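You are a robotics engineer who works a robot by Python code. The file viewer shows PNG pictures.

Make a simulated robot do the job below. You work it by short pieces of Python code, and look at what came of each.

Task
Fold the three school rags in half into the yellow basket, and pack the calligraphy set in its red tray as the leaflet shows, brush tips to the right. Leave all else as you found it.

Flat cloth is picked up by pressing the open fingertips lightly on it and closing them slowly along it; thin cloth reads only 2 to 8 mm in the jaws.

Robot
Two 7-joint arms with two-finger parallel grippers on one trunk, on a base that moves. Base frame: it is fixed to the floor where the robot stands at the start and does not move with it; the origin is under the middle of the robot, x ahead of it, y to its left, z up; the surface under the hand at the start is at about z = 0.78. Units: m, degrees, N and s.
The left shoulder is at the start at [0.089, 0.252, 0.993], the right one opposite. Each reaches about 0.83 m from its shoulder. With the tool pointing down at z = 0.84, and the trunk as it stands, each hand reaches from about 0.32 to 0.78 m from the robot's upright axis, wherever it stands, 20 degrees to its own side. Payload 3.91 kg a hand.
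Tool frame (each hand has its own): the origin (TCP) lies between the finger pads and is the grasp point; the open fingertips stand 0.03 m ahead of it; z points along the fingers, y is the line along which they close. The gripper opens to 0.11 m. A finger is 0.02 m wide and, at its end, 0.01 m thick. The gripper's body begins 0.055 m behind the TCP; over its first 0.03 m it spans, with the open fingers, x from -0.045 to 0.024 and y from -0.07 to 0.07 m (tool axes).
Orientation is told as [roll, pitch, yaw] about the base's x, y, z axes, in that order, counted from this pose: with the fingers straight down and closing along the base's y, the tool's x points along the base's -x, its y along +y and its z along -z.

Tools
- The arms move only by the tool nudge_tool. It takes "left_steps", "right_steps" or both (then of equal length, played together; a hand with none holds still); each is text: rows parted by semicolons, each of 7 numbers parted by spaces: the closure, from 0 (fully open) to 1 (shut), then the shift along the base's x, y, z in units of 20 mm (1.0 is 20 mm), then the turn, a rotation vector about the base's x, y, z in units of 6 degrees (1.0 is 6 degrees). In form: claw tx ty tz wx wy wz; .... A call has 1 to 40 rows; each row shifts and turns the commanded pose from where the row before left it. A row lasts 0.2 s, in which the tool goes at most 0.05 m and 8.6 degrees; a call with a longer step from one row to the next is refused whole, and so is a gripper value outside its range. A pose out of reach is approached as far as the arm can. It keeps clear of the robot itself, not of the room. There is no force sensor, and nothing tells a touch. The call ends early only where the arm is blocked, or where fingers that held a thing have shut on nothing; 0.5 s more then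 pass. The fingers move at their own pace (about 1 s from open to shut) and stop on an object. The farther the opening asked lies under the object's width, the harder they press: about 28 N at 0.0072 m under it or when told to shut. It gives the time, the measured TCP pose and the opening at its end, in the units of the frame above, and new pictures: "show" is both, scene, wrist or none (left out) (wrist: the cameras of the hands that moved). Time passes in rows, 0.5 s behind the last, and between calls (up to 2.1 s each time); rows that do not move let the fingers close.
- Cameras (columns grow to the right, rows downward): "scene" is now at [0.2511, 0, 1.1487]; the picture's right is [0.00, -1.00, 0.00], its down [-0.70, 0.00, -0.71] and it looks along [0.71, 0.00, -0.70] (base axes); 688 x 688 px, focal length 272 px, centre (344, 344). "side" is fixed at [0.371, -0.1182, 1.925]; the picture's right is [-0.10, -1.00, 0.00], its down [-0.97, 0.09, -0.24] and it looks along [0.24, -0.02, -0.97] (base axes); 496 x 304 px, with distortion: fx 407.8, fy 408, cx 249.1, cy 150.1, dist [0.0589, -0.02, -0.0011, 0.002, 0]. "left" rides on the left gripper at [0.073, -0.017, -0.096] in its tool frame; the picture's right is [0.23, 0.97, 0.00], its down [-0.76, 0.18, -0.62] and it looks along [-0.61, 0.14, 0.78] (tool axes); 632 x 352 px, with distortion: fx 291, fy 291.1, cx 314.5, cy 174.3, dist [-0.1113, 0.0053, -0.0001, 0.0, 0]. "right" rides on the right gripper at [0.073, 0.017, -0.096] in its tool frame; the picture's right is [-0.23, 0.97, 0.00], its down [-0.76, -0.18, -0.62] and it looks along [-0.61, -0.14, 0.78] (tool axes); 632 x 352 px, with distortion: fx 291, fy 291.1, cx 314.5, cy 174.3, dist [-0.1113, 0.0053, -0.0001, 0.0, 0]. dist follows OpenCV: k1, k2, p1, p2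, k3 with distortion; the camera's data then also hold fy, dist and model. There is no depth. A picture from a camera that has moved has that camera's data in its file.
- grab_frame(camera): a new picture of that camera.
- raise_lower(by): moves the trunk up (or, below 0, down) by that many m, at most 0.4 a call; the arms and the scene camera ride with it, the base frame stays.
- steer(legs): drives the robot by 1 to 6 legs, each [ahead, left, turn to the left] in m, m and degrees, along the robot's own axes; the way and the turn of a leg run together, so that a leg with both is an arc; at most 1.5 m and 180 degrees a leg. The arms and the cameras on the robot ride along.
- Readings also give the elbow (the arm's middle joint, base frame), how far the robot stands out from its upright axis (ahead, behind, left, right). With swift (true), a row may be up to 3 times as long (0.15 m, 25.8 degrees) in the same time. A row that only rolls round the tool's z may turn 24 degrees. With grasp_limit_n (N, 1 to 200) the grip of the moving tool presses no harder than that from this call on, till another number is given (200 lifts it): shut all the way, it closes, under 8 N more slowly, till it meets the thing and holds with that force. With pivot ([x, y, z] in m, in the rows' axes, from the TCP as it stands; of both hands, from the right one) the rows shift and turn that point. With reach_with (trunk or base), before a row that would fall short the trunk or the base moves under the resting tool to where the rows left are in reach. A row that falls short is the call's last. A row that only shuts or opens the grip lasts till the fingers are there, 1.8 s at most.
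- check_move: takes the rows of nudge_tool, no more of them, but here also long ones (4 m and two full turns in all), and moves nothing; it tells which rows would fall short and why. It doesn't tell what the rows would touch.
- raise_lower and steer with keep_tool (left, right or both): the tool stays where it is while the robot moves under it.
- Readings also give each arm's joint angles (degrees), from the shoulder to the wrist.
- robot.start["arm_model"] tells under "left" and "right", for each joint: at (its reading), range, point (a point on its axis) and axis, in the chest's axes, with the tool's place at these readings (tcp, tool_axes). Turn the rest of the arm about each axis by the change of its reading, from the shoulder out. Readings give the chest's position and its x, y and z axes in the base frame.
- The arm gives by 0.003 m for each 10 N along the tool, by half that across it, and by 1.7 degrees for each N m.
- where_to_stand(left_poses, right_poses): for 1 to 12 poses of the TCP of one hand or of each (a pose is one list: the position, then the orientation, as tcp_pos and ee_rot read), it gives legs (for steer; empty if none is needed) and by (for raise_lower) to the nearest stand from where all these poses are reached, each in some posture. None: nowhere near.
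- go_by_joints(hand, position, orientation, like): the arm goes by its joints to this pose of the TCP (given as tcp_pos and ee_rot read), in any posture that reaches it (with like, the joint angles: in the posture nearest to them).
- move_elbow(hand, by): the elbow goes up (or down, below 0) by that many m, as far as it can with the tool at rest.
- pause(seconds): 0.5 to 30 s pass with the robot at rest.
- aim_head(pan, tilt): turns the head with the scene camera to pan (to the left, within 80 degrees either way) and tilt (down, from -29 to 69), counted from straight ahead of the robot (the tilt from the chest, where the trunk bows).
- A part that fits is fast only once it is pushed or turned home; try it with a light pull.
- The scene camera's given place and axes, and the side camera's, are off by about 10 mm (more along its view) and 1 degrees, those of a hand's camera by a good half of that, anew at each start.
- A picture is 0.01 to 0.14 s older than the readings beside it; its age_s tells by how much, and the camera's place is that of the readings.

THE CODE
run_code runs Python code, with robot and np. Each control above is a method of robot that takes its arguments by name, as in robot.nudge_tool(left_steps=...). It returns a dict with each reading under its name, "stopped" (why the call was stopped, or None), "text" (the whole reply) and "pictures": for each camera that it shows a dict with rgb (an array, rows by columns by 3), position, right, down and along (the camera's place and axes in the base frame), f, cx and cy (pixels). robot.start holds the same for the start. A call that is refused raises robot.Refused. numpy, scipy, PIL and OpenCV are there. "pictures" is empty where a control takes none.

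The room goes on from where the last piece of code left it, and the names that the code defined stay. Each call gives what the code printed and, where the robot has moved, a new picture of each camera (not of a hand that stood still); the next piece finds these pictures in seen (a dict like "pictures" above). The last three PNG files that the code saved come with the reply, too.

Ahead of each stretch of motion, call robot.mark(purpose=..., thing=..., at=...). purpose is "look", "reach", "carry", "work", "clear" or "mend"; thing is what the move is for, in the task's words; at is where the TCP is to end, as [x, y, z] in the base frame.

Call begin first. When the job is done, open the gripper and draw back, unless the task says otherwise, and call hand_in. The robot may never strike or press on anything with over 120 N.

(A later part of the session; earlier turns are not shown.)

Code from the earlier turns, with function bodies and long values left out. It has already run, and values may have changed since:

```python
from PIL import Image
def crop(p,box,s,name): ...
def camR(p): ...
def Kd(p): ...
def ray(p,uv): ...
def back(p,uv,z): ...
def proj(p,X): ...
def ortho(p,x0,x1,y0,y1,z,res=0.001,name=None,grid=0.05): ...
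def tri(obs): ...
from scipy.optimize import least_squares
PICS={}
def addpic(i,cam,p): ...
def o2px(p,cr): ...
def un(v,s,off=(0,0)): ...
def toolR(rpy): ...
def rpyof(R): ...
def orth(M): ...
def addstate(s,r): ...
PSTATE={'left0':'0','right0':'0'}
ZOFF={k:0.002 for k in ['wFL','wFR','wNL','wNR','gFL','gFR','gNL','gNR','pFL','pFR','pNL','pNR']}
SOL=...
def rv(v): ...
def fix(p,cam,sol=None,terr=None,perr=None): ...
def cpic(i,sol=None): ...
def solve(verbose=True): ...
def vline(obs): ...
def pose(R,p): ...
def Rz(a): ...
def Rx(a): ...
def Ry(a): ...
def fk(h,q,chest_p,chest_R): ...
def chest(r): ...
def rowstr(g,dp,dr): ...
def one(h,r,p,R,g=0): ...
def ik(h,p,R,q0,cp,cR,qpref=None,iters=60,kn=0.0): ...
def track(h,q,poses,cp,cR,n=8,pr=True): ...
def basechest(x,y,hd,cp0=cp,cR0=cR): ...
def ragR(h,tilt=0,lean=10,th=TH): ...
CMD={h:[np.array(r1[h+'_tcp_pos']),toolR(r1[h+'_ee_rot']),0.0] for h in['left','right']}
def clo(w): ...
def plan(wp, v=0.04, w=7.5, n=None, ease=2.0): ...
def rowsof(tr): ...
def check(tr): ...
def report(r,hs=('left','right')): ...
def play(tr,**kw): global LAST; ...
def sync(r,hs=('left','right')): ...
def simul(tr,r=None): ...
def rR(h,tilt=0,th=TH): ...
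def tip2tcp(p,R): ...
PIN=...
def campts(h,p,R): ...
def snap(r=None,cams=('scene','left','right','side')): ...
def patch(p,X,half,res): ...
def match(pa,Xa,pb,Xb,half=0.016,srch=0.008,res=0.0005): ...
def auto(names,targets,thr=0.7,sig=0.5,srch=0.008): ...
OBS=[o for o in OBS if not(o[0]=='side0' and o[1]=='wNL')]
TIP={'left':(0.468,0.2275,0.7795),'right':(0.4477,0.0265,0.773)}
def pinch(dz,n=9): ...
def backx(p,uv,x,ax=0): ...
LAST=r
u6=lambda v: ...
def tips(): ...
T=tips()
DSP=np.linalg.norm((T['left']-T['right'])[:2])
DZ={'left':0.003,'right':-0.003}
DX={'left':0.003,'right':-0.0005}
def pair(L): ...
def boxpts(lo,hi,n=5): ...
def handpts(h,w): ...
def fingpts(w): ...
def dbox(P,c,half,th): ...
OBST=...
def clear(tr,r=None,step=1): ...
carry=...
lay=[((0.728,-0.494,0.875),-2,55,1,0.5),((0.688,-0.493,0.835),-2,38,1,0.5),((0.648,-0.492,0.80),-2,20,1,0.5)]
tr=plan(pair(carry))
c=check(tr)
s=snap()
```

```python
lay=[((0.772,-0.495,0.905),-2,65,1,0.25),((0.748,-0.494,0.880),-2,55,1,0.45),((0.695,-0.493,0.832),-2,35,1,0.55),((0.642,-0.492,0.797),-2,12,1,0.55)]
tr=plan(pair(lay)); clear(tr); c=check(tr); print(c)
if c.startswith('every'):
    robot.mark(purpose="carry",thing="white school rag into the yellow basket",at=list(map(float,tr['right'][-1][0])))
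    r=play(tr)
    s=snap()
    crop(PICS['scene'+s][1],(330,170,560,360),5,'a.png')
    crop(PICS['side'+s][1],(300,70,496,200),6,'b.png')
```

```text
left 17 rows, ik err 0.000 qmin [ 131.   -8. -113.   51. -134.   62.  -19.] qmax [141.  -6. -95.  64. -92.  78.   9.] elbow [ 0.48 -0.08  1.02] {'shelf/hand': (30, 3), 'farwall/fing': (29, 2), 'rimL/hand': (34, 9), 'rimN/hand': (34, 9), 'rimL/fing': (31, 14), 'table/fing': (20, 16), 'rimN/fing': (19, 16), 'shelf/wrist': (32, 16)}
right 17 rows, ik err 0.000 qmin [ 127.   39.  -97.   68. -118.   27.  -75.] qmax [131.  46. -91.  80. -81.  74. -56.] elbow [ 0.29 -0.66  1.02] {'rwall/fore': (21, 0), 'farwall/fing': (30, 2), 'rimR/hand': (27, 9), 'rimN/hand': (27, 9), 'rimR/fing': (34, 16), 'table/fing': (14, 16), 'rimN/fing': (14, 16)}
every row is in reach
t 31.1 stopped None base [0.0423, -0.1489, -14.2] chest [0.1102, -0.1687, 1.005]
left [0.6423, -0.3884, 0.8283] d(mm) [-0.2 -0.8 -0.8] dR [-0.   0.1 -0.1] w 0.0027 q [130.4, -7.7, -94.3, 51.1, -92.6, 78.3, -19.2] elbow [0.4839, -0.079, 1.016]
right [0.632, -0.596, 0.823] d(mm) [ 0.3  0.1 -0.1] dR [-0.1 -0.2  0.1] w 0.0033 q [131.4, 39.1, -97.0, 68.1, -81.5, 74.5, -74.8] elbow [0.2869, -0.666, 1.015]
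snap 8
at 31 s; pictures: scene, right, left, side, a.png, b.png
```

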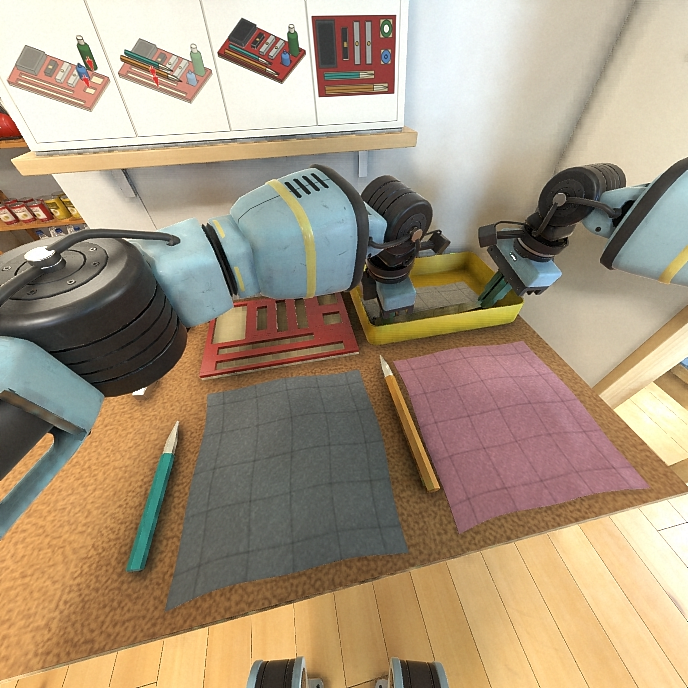

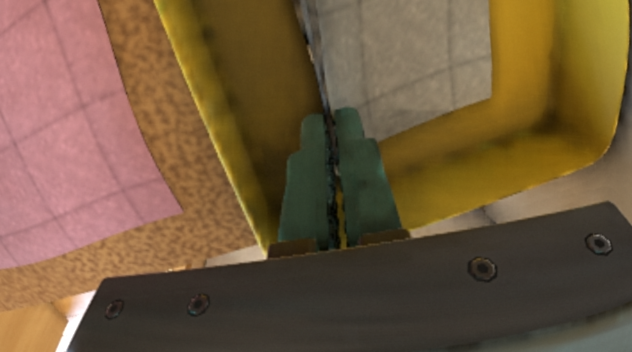

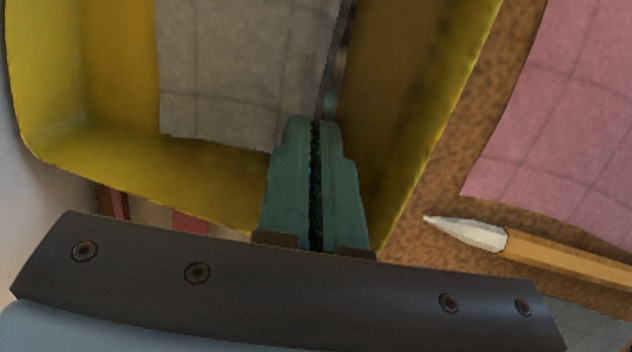

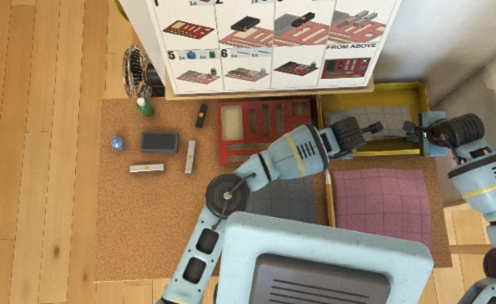

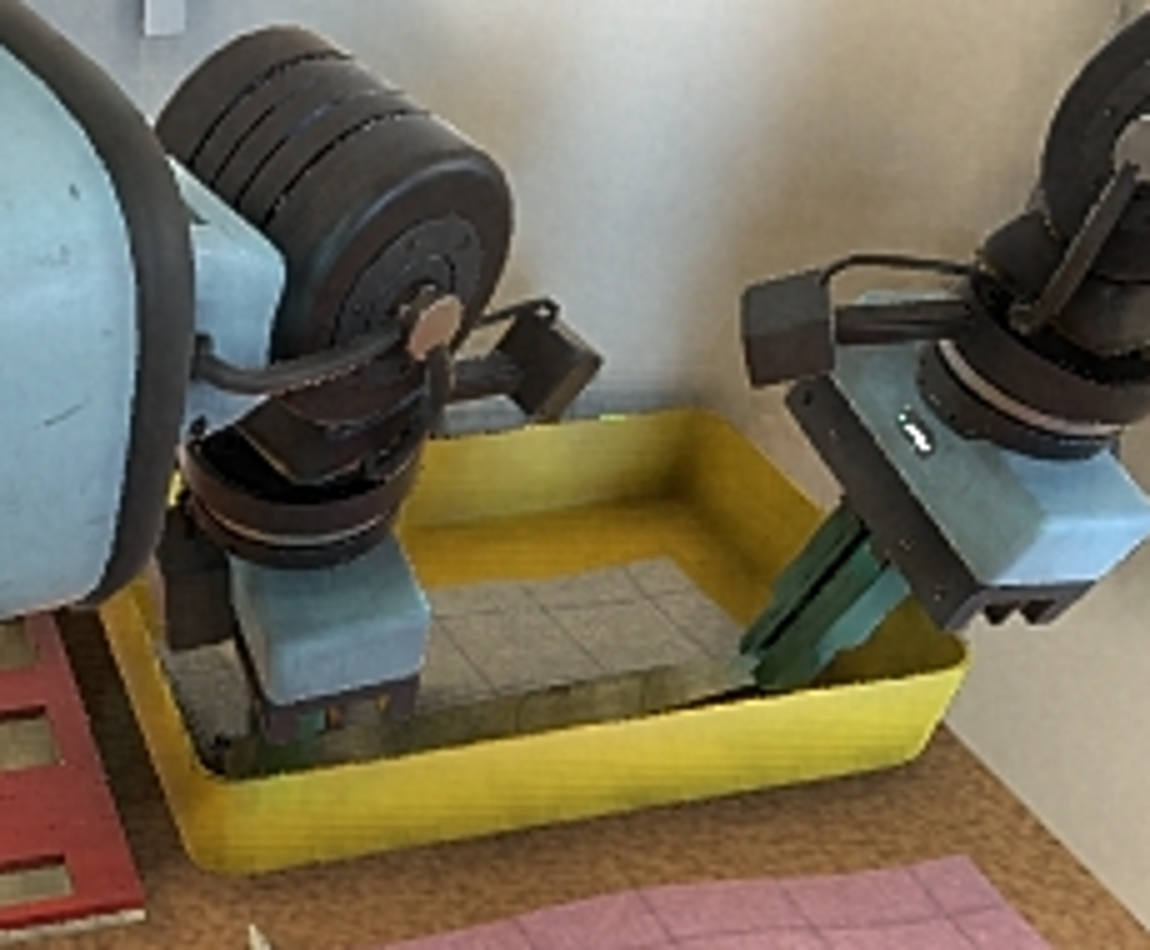

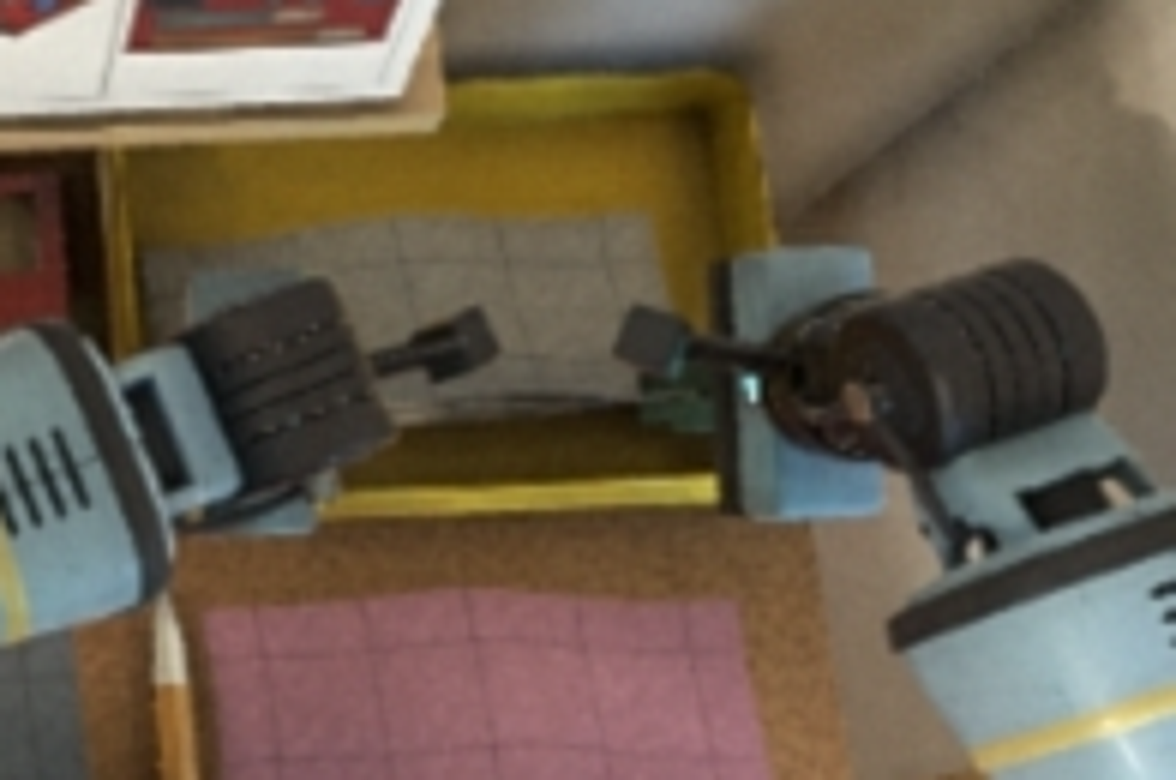

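```python
g=clo(0.02)
rel=[((0.642,-0.492,0.797),-2,12,g,0.15),((0.640,-0.492,0.825),-2,12,g,0.5),((0.62,-0.48,0.875),-2,12,clo(0.03),0.8)]
tr=plan(pair(rel),ease=1); 
tr={h:[(CMD[h][0],CMD[h][1],g)]*2+tr[h][1:] for h in tr}
clear(tr)
robot.mark(purpose="clear",thing="white school rag",at=list(map(float,tr['right'][-1][0])))
r=play(tr)
s=snap()
crop(PICS['scene'+s][1],(330,170,560,360),5,'a.png')
crop(PICS['side'+s][1],(300,70,496,200),6,'b.png')
```

```text
left 5 rows, ik err 0.000 qmin [131.  -8. -94.  51. -93.  78. -19.] qmax [138.  -4. -91.  59. -89.  85. -15.] elbow [ 0.49 -0.06  1.06] {'shelf/wrist': (24, 2), 'rimN/fing': (9, 0), 'rimL/fing': (30, 0), 'table/fing': (18, 0), 'shelf/hand': (32, 4)}
right 5 rows, ik err 0.000 qmin [131.  39. -97.  68. -81.  75. -75.] qmax [139.  42. -95.  74. -79.  82. -70.] elbow [ 0.27 -0.67  1.05] {'rwall/fore': (26, 2), 'rimN/hand': (38, 0), 'rimN/fing': (4, 0), 'rimR/fing': (33, 0), 'table/fing': (12, 0)}
t 33.0 stopped None base [0.0423, -0.1489, -14.2] chest [0.1102, -0.1687, 1.005]
left [0.6206, -0.3756, 0.9074] d(mm) [ 0.1 -0.   0.3] dR [-0.   0.1 -0.1] w 0.0297 q [137.7, -4.1, -90.3, 58.9, -89.1, 85.1, -15.3] elbow [0.488, -0.059, 1.0589]
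right [0.6094, -0.5845, 0.9009] d(mm) [-0.3 -0.4 -0.2] dR [-0.  -0.3  0. ] w 0.0297 q [138.4, 41.8, -94.3, 74.4, -80.0, 82.3, -70.2] elbow [0.2701, -0.6752, 1.048]
snap 9
at 33 s; pictures: scene, right, left, side, a.png, b.png
```

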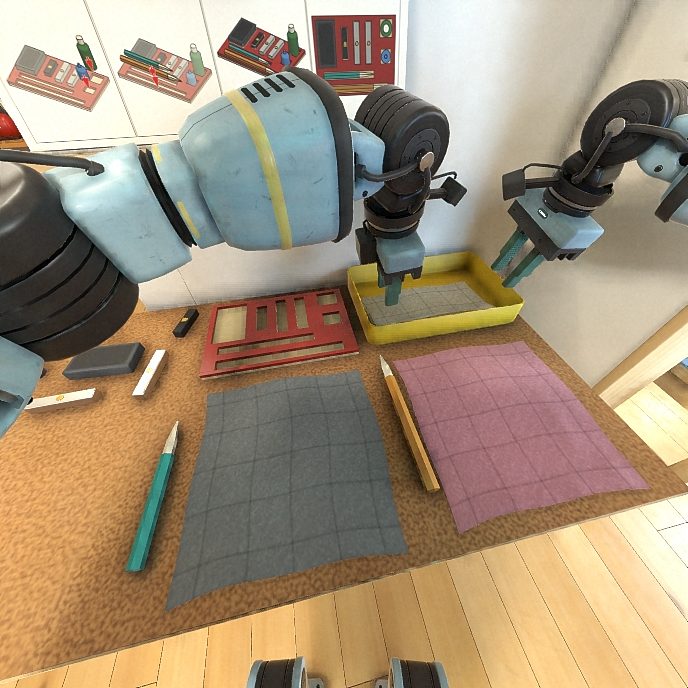

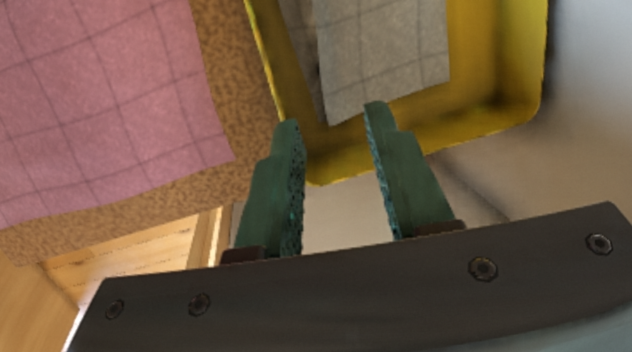

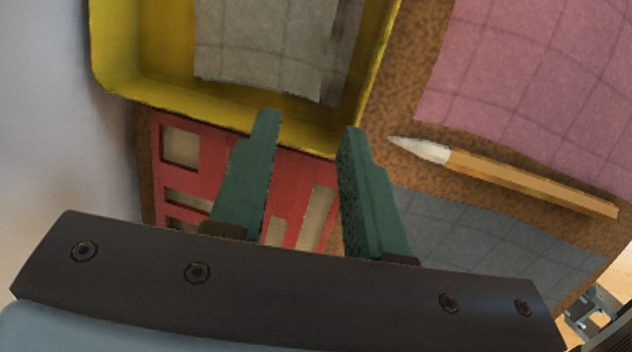

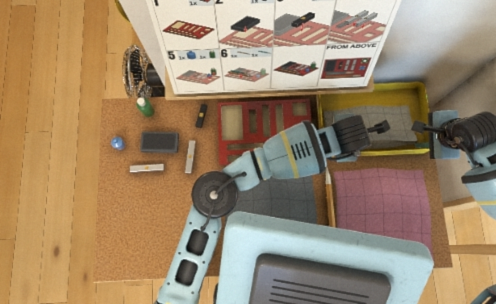

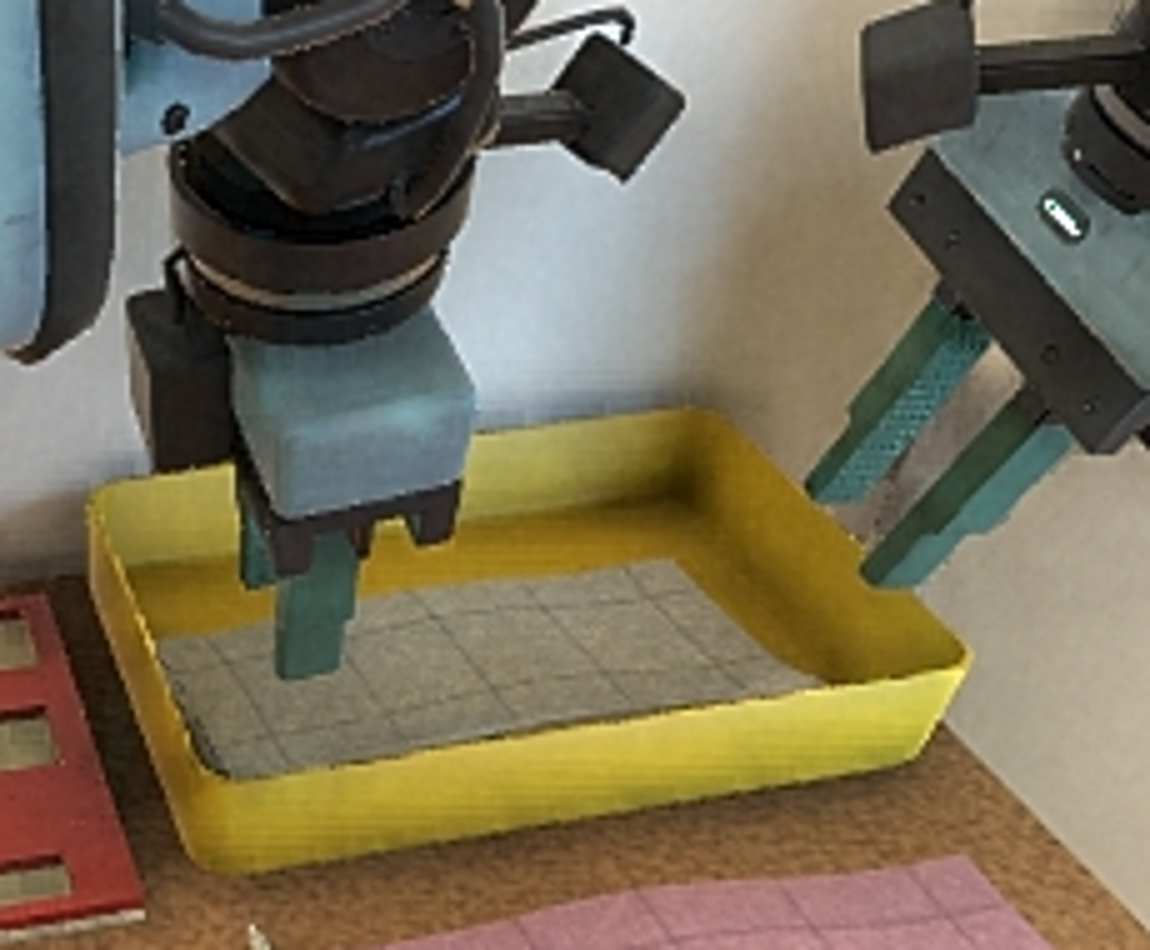

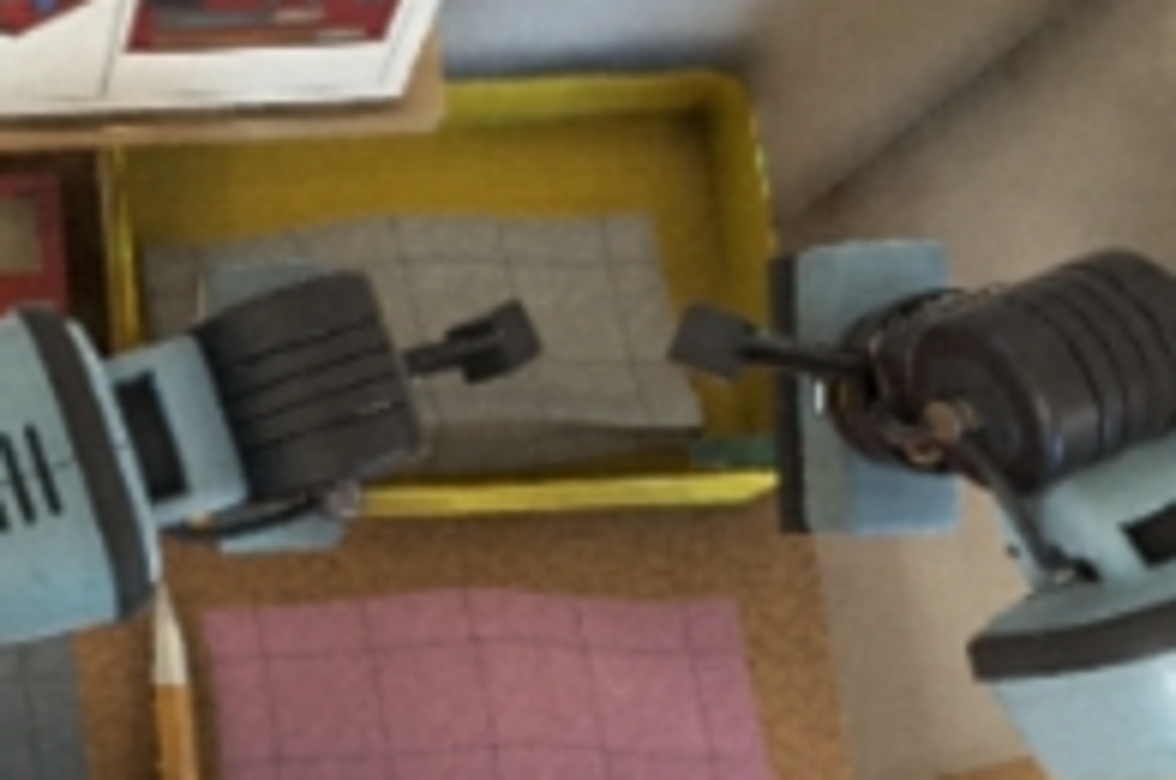

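```python
def cropg(p,box,s,name,gain=None):
    a=np.array(Image.fromarray(p['rgb']).crop(box)).astype(float)
    lo,hi=np.percentile(a,0.5),np.percentile(a,99.0); a=np.clip((a-lo)/(hi-lo),0,1)**0.8*255
    im=Image.fromarray(a.astype(np.uint8)); im.resize((int(im.width*s),int(im.height*s)),Image.BICUBIC).save(name)
def avg(cam,n=6):
    ps=[robot.grab_frame(camera=cam)['pictures'][cam] for _ in range(n)]
    q=dict(ps[-1]); q['rgb']=np.mean([p['rgb'].astype(float) for p in ps],0).round().astype(np.uint8); return q
cropg(PICS['left9'][1],(170,0,400,130),6,'a.png')
cropg(PICS['right9'][1],(250,0,480,150),6,'b.png')
a=ortho(cpic('left9'),0.58,0.80,-0.52,-0.33,0.783,0.0003,None,0.02); b=ortho(cpic('right9'),0.58,0.80,-0.66,-0.47,0.783,0.0003,None,0.02)
Image.fromarray(np.clip(np.hstack([a,b])*1.5,0,255).astype(np.uint8)).save('c.png')
```

```text
at 33 s; pictures: a.png, b.png, c.png
```

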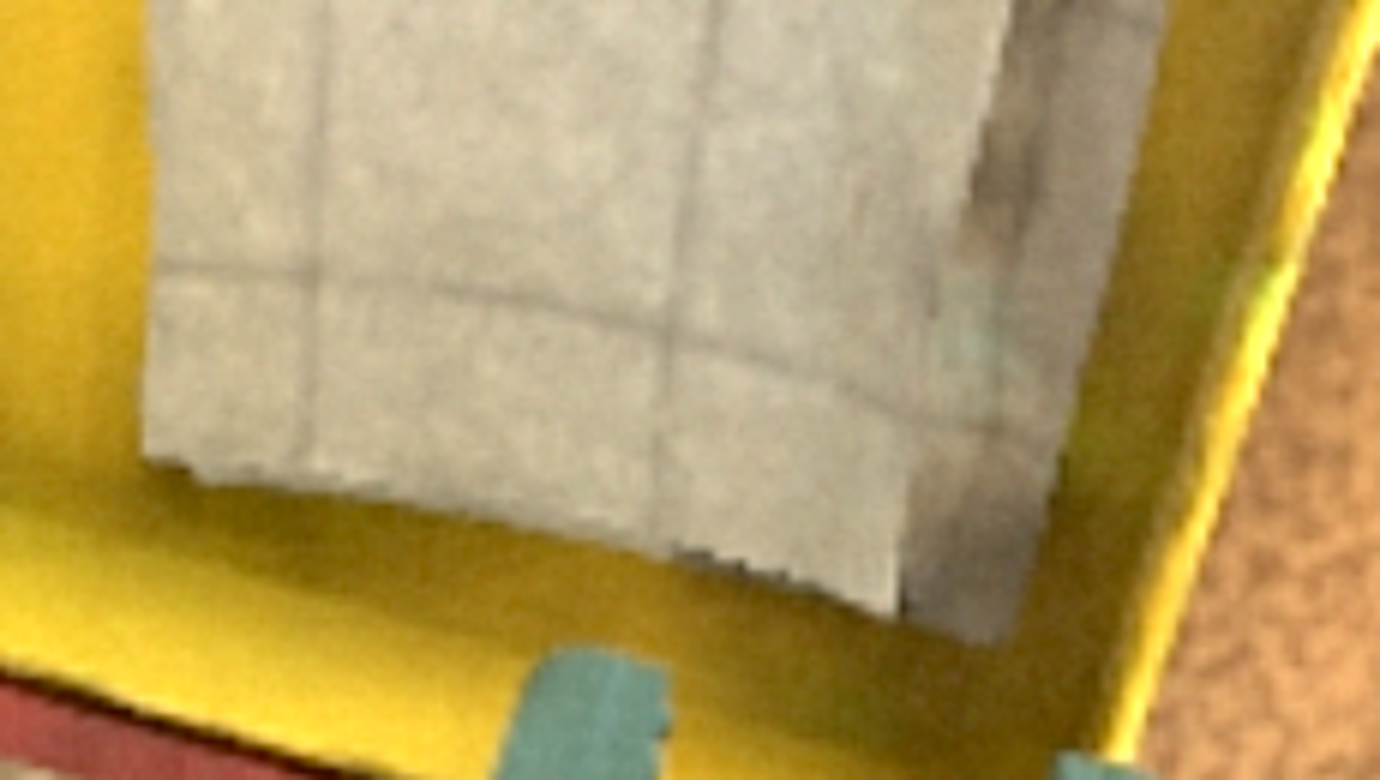

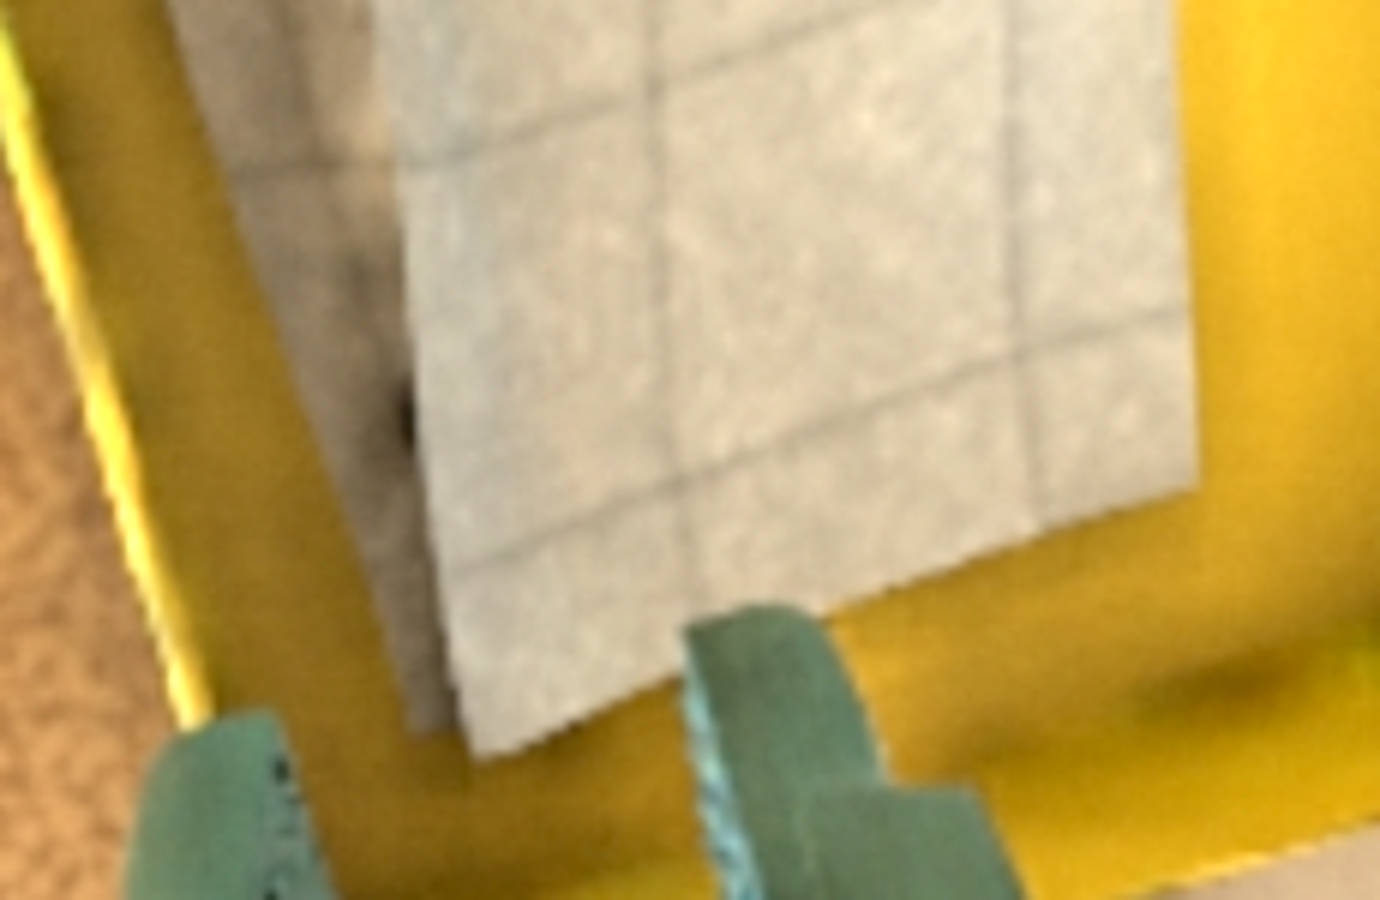

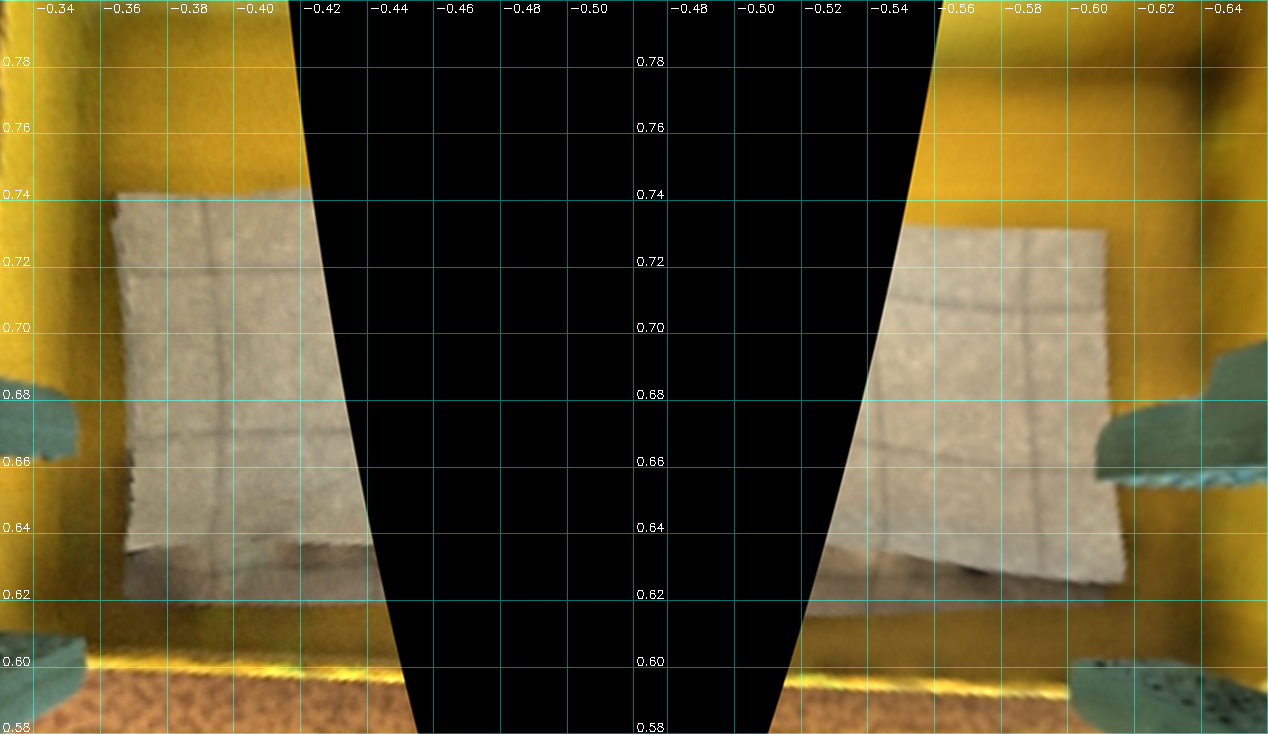

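```python
print('ridge',tri([(cpic('right9'),un((481,760),6,(250,0))),(cpic('side9'),un((700,428),6,(300,70)))]))
print('corner',tri([(cpic('right9'),un((1197,487),6,(250,0))),(cpic('side9'),un((650,212),6,(300,70))),(cpic('scene9'),un((675,559),5,(330,170)))]))
ortho(cpic('scene9'),0.27,0.61,-0.66,-0.0,SOL['g'][0]+0.002,0.0005,'a.png',0.02)
```

```text
ridge (array([ 0.6252, -0.6141,  0.7908]), [array([0. , 0.1]), array([-0.,  0.])])
corner (array([ 0.7343, -0.6125,  0.7829]), [array([ 3.7, -0.2]), array([-0. ,  0.6]), array([0. , 0.5])])
at 33 s; pictures: a.png
```

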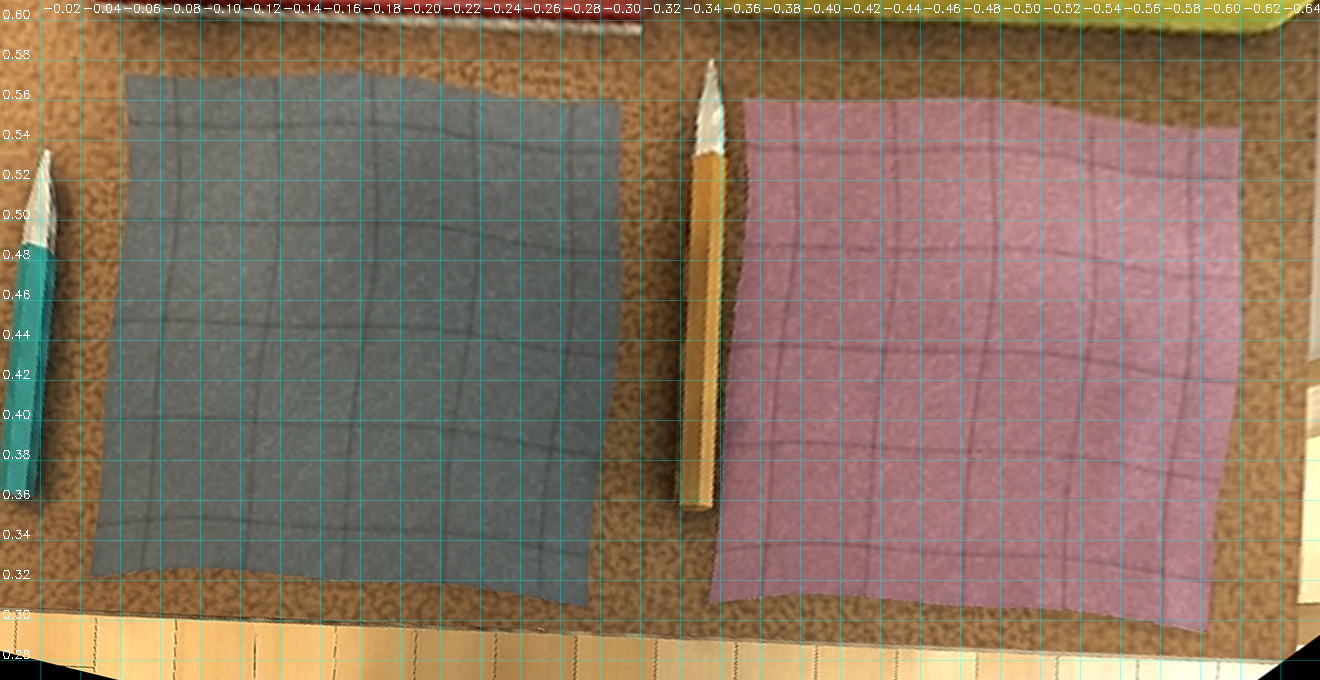

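```python
ZT=SOL['g'][0]
def reg(name,xy,pid,z=None,zoff=0.002):
    X=np.array([xy[0],xy[1],ZT+zoff]); SOL['pts'][name]=X; ZOFF[name]=zoff; OBS.append((pid,name,proj(cpic(pid),X),0.4))
def o9(c,r): return (0.61-r*0.0005,-c*0.0005)
G={'gG40':(177,124),'gG30':(177,222),'gG20':(164,321),'gG10':(154,417),'gG00':(147,519),'gG21':(269,324),'gG31':(278,224),'gG11':(255,422),'gG44':(571,151),'gG34':(573,250),'gG24':(567,353),'gG14':(552,449),'gG04':(541,547),'gG23':(471,335),'gG33':(476,234),'gG13':(452,428),
'pG40':(797,148),'pG30':(795,246),'pG20':(781,345),'pG10':(771,442),'pG00':(765,544),'pG21':(884,349),'pG31':(896,249),'pG11':(875,445),'pG44':(1190,176),'pG34':(1192,276),'pG24':(1186,378),'pG14':(1170,474),'pG04':(1162,574),'pG23':(1088,360),'pG33':(1094,260),'pG13':(1071,454)}
for k,v in G.items(): reg(k,o9(*v),'scene9')
def locate(pid,names,thr=0.65,srch=0.009):
    cam,p=PICS[pid]; key=(PSTATE[pid],cam); e=SOL['tool'].get(key,TERR[cam].copy())
    for it in range(2):
        SOL['tool'][key]=e; pb=cpic(pid); XS=[];U=[];nm=[]
        for n in names:
            X=SOL['pts'][n]; best=(None,0)
            for o in [o for o in OBS if o[1]==n and o[0]!=pid][:3]:
                pa=cpic(o[0]); Y,sc=match(pa,back(pa,o[2],X[2]),pb,X,srch=srch if it==0 else 0.004)
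                if sc>best[1]: best=(Y,sc)
            if best[1]>thr: XS.append(X); U.append(proj(pb,best[0])); nm.append(n)
        if len(XS)<3: print('few',nm); return None
        f=lambda x: np.r_[((proj(fix(p,cam,terr=x),XS)-np.array(U))/0.8).ravel(),x/np.array([.004]*3+[np.radians(.25)]*3)]
        r=least_squares(f,e,x_scale=0.01,loss='soft_l1',f_scale=2); e=r.x
    SOL['tool'][key]=e; sdv=np.sqrt(np.diag(np.linalg.inv(r.jac.T@r.jac)))
    print(pid,len(nm),'pts rms %.2f'%np.sqrt((r.fun[:-6]**2).mean()*0.64),'err mm',np.round(e[:3]*1000,1),'sd',np.round(sdv[:3]*1000,1),'deg',np.round(np.degrees(e[3:]),2))
    MATCH[pid]=list(zip(nm,U)); return e
MATCH={}
TERR={h:SOL['tool'][('2',h)].copy() for h in['left','right']}
print(TERR)
PIN['pink']={'left':SOL['pts']['pG20'][:2],'right':SOL['pts']['pG24'][:2]}; PIN['gray']={'left':SOL['pts']['gG20'][:2],'right':SOL['pts']['gG24'][:2]}
print(PIN)
def hover(rag,via):
    wp=pair(via)
    for h in wp:
        R=rR(h,0,-4.4); x,y=PIN[rag][h]
        wp[h].append((tip2tcp(np.array([x,y,0.81])-TERR[h][:3],R),R,clo(0.056),0.8))
    return plan(wp)
tr=hover('pink',[((0.53,-0.485,0.862),-3,6,clo(0.045),1)]); clear(tr); c=check(tr); print(c)
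if c.startswith('every'):
    robot.mark(purpose="reach",thing="pink school rag",at=[0.421,-0.596,0.807])
    r=play(tr); s=snap()
    for h in['left','right']: locate(h+s,[n for n in SOL['pts'] if n[0]=='p'])
```

```text
{'left': array([-0.0045, -0.0014, -0.0031, -0.0004,  0.0033, -0.0008]), 'right': array([ 0.0005, -0.0004,  0.0032, -0.    , -0.0006, -0.0039])}
{'white': {'left': (0.4605, 0.225), 'right': (0.4455, 0.0265)}, 'gray': {'left': array([ 0.4495, -0.082 ]), 'right': array([ 0.4335, -0.2835])}, 'pink': {'left': array([ 0.4375, -0.3905]), 'right': array([ 0.421, -0.593])}}
left 8 rows, ik err 0.000 qmin [132.  -4. -90.  61. -89.  83. -13.] qmax [138.  -2. -88.  87. -85.  87.  10.] elbow [ 0.49 -0.06  1.03] {'shelf/hand': (40, 0), 'table/fing': (35, 7)}
right 8 rows, ik err 0.000 qmin [138.  43. -99.  77. -80.  83. -69.] qmax [140.  68. -94. 112. -78.  87. -57.] elbow [ 0.14 -0.74  1.02] {'rwall/fore': (26, 1), 'table/fing': (29, 7)}
every row is in reach
t 35.0 stopped None base [0.0423, -0.1489, -14.2] chest [0.11, -0.1685, 1.0057]
left [0.442, -0.3851, 0.8423] d(mm) [-0.3  0.4 -0.6] dR [-0.  -0.2 -0.2] w 0.0558 q [133.0, -3.6, -91.0, 87.3, -84.5, 82.1, 10.4] elbow [0.4929, -0.057, 1.0328]
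right [0.4206, -0.5965, 0.8359] d(mm) [ 0.4 -0.3 -0.6] dR [-0.  -0.1 -0. ] w 0.0555 q [138.8, 68.2, -100.0, 111.8, -79.2, 86.1, -56.8] elbow [0.1351, -0.742, 1.022]
snap 10
left10 5 pts rms 0.15 err mm [-0.2  2.5 -2.3] sd [0.4 0.4 0.5] deg [ 0.02 -0.03  0.05]
right10 6 pts rms 0.85 err mm [1.3 1.  5.2] sd [0.4 0.4 0.5] deg [-0.04 -0.29  0.05]
at 35 s; pictures: scene, right, left, side
```

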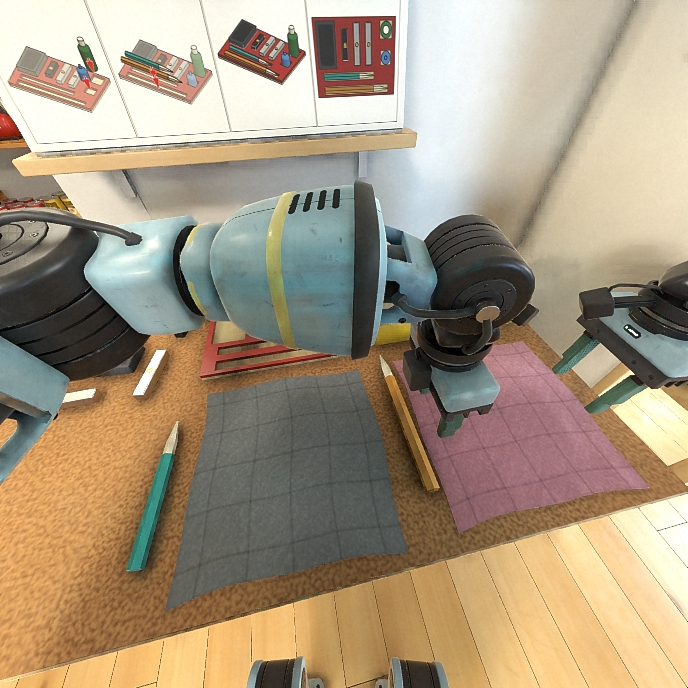

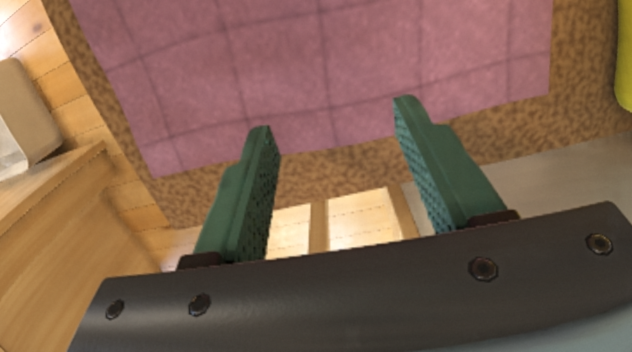

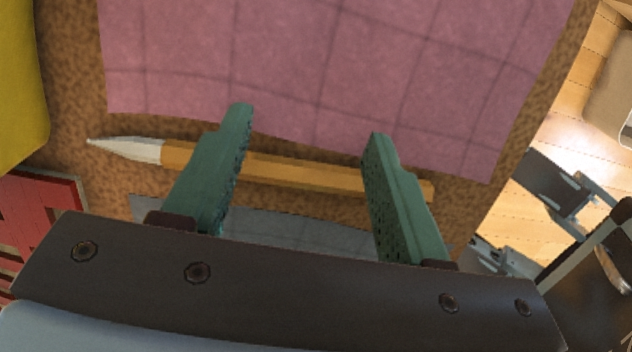

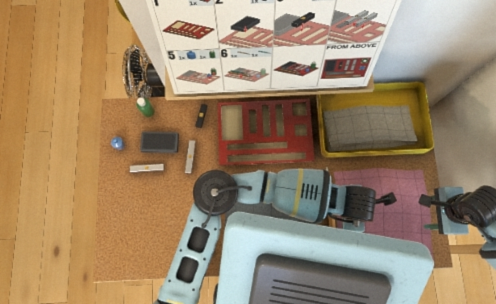

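```python
def down_pinch(rag,s):
    global TIP
    wp={}; TIP={}
    for h in['left','right']:
        e=SOL['tool'][(s,h)]; TERR[h]=e.copy(); R=rR(h,0,-4.4); x,y=PIN[rag][h]
        TIP[h]=np.array([x,y,0.7778])-e[:3]; p=tip2tcp(TIP[h],R)
        wp[h]=[(p+[0,0,0.01],R,None,0.5),(p,R,None,0.2)]
    robot.mark(purpose="reach",thing=rag+" school rag",at=list(map(float,wp['right'][-1][0])))
    r=play(plan(wp))
    d={h:r[h+'_tcp_pos'][2]-CMD[h][0][2] for h in wp}
    if min(d.values())<0.0012: print('too light',d); return r
    return pinch({h:(d[h]-0.003 if abs(d[h]-0.003)>0.001 else 0) for h in d})
r=down_pinch('pink',s)
```

```text
t 36.0 stopped None base [0.0423, -0.1489, -14.2] chest [0.1093, -0.168, 1.006]
left [0.4381, -0.3894, 0.8135] d(mm) [ 0.2 -0.   3.7] dR [-0.2 -0.4 -0.1] w 0.0558 q [130.4, -4.5, -93.2, 87.0, -87.2, 79.7, 11.1] elbow [0.4921, -0.063, 1.017]
right [0.4196, -0.5982, 0.8068] d(mm) [ 0.2 -0.5  4.5] dR [-0.2  0.  -0. ] w 0.0555 q [135.1, 68.4, -100.8, 111.8, -82.0, 82.8, -57.3] elbow [0.136, -0.743, 1.0119]
t 43.4 stopped None base [0.0423, -0.1489, -14.2] chest [0.1094, -0.1681, 1.0058]
left [0.4382, -0.3898, 0.8135] d(mm) [ 0.3 -0.4  3.7] dR [-0.2 -0.4  0.1] w 0.0075 q [130.4, -4.5, -93.2, 87.1, -87.3, 79.7, 11.4] elbow [0.4921, -0.063, 1.017]
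right [0.4191, -0.5974, 0.8068] d(mm) [-0.3  0.3  3. ] dR [0.2 0.1 0. ] w 0.0033 q [135.0, 68.6, -100.6, 111.9, -81.7, 82.8, -57.3] elbow [0.1349, -0.7431, 1.0109]
at 43 s; pictures: scene, right, left, side
```

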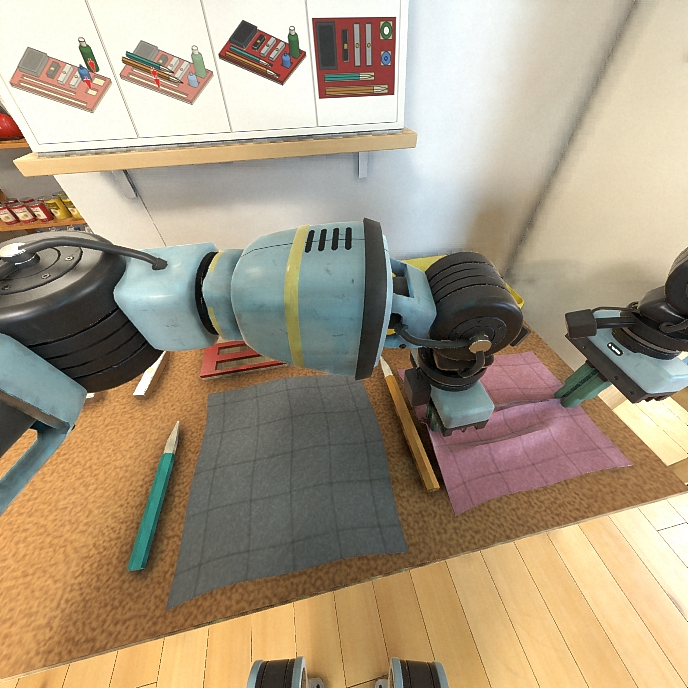

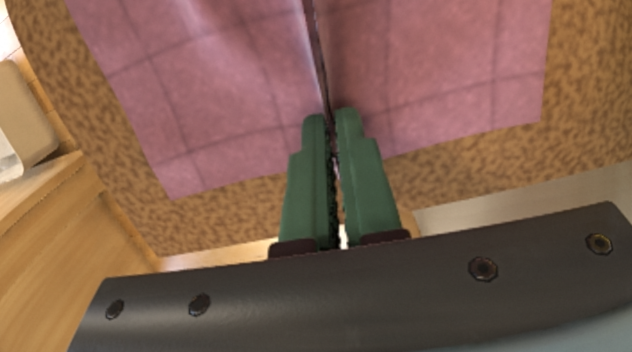

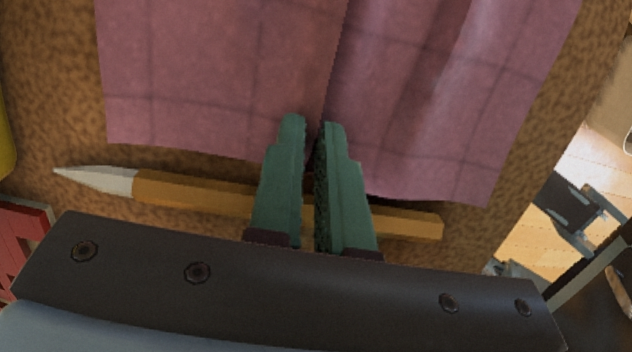

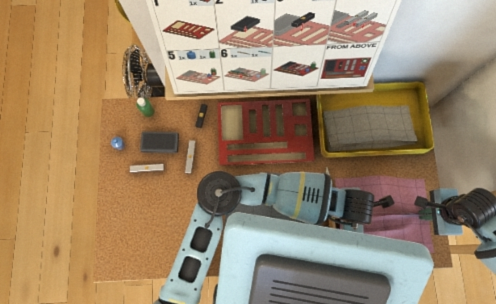

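```python
def setpair():
    global DSP,DX,DZ
    T=tips(); DSP=np.linalg.norm((T['left']-T['right'])[:2])
    DZ={h:-TERR[h][2] for h in T}; DX={h:-TERR[h][0] for h in T}
    c=(T['left']+T['right'])/2; print('centre',c,'spacing',DSP); return c
c0=setpair()
def lift(dx=0.0):
    wp={}
    for h in['left','right']:
        R=rR(h,0,-4.4); R2=rR(h,12,-4.4); t0=tips()[h]+[0,0,0.003]
        wp[h]=[(tip2tcp(t0+[0,0,0.03],R),R,1,0.45),(tip2tcp(t0+[0.012,0,0.13],R2),R2,1,0.65)]
    return wp
def join(a,b): return {h:a[h]+b[h] for h in a}
carry=[((0.52,-0.487,0.957),-3,30,1,0.9),((0.615,-0.49,0.957),-2,48,1,0.8),((0.69,-0.493,0.926),-2,62,1,0.7),((0.772,-0.495,0.908),-2,65,1,0.55)]
tr=plan(join(lift(),pair(carry))); clear(tr); c=check(tr); print(c)
if c.startswith('every'):
    robot.mark(purpose="work",thing="pink school rag (fold in half, into the yellow basket)",at=list(map(float,tr['right'][-1][0])))
    r=play(tr); s=snap()
    crop(PICS['side'+s][1],(300,70,496,200),6,'b.png')
```

```text
centre [ 0.4287 -0.4935  0.777 ] spacing 0.2018358718371421
left 20 rows, ik err 0.000 qmin [ 130.   -8. -114.   60. -133.   63.    7.] qmax [152.  -3. -86.  88. -84.  90.  13.] elbow [ 0.48 -0.08  1.06] {'table/fing': (6, 0), 'shelf/hand': (31, 19), 'farwall/fing': (32, 19)}
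right 20 rows, ik err 0.000 qmin [ 128.   44. -101.   76. -118.   26.  -58.] qmax [148.  71. -90. 115. -77.  89. -51.] elbow [ 0.27 -0.68  1.  ] {'table/fing': (0, 0), 'rwall/fore': (20, 17), 'farwall/fing': (31, 19)}
every row is in reach
t 48.0 stopped None base [0.0423, -0.1489, -14.2] chest [0.11, -0.1686, 1.0054]
left [0.7491, -0.3899, 0.9226] d(mm) [ 0.3 -0.3 -0.3] dR [-0.   0.2  0. ] w 0.0021 q [140.5, -7.7, -113.6, 60.2, -133.0, 62.7, 6.5] elbow [0.4791, -0.0751, 1.0639]
right [0.7401, -0.5986, 0.9148] d(mm) [ 0.1 -0.1 -0.6] dR [-0.1  0.2  0.3] w 0.003 q [127.6, 43.6, -92.4, 75.7, -113.3, 26.5, -59.3] elbow [0.267, -0.6819, 0.9989]
snap 11
at 48 s; pictures: scene, right, left, side, b.png
```

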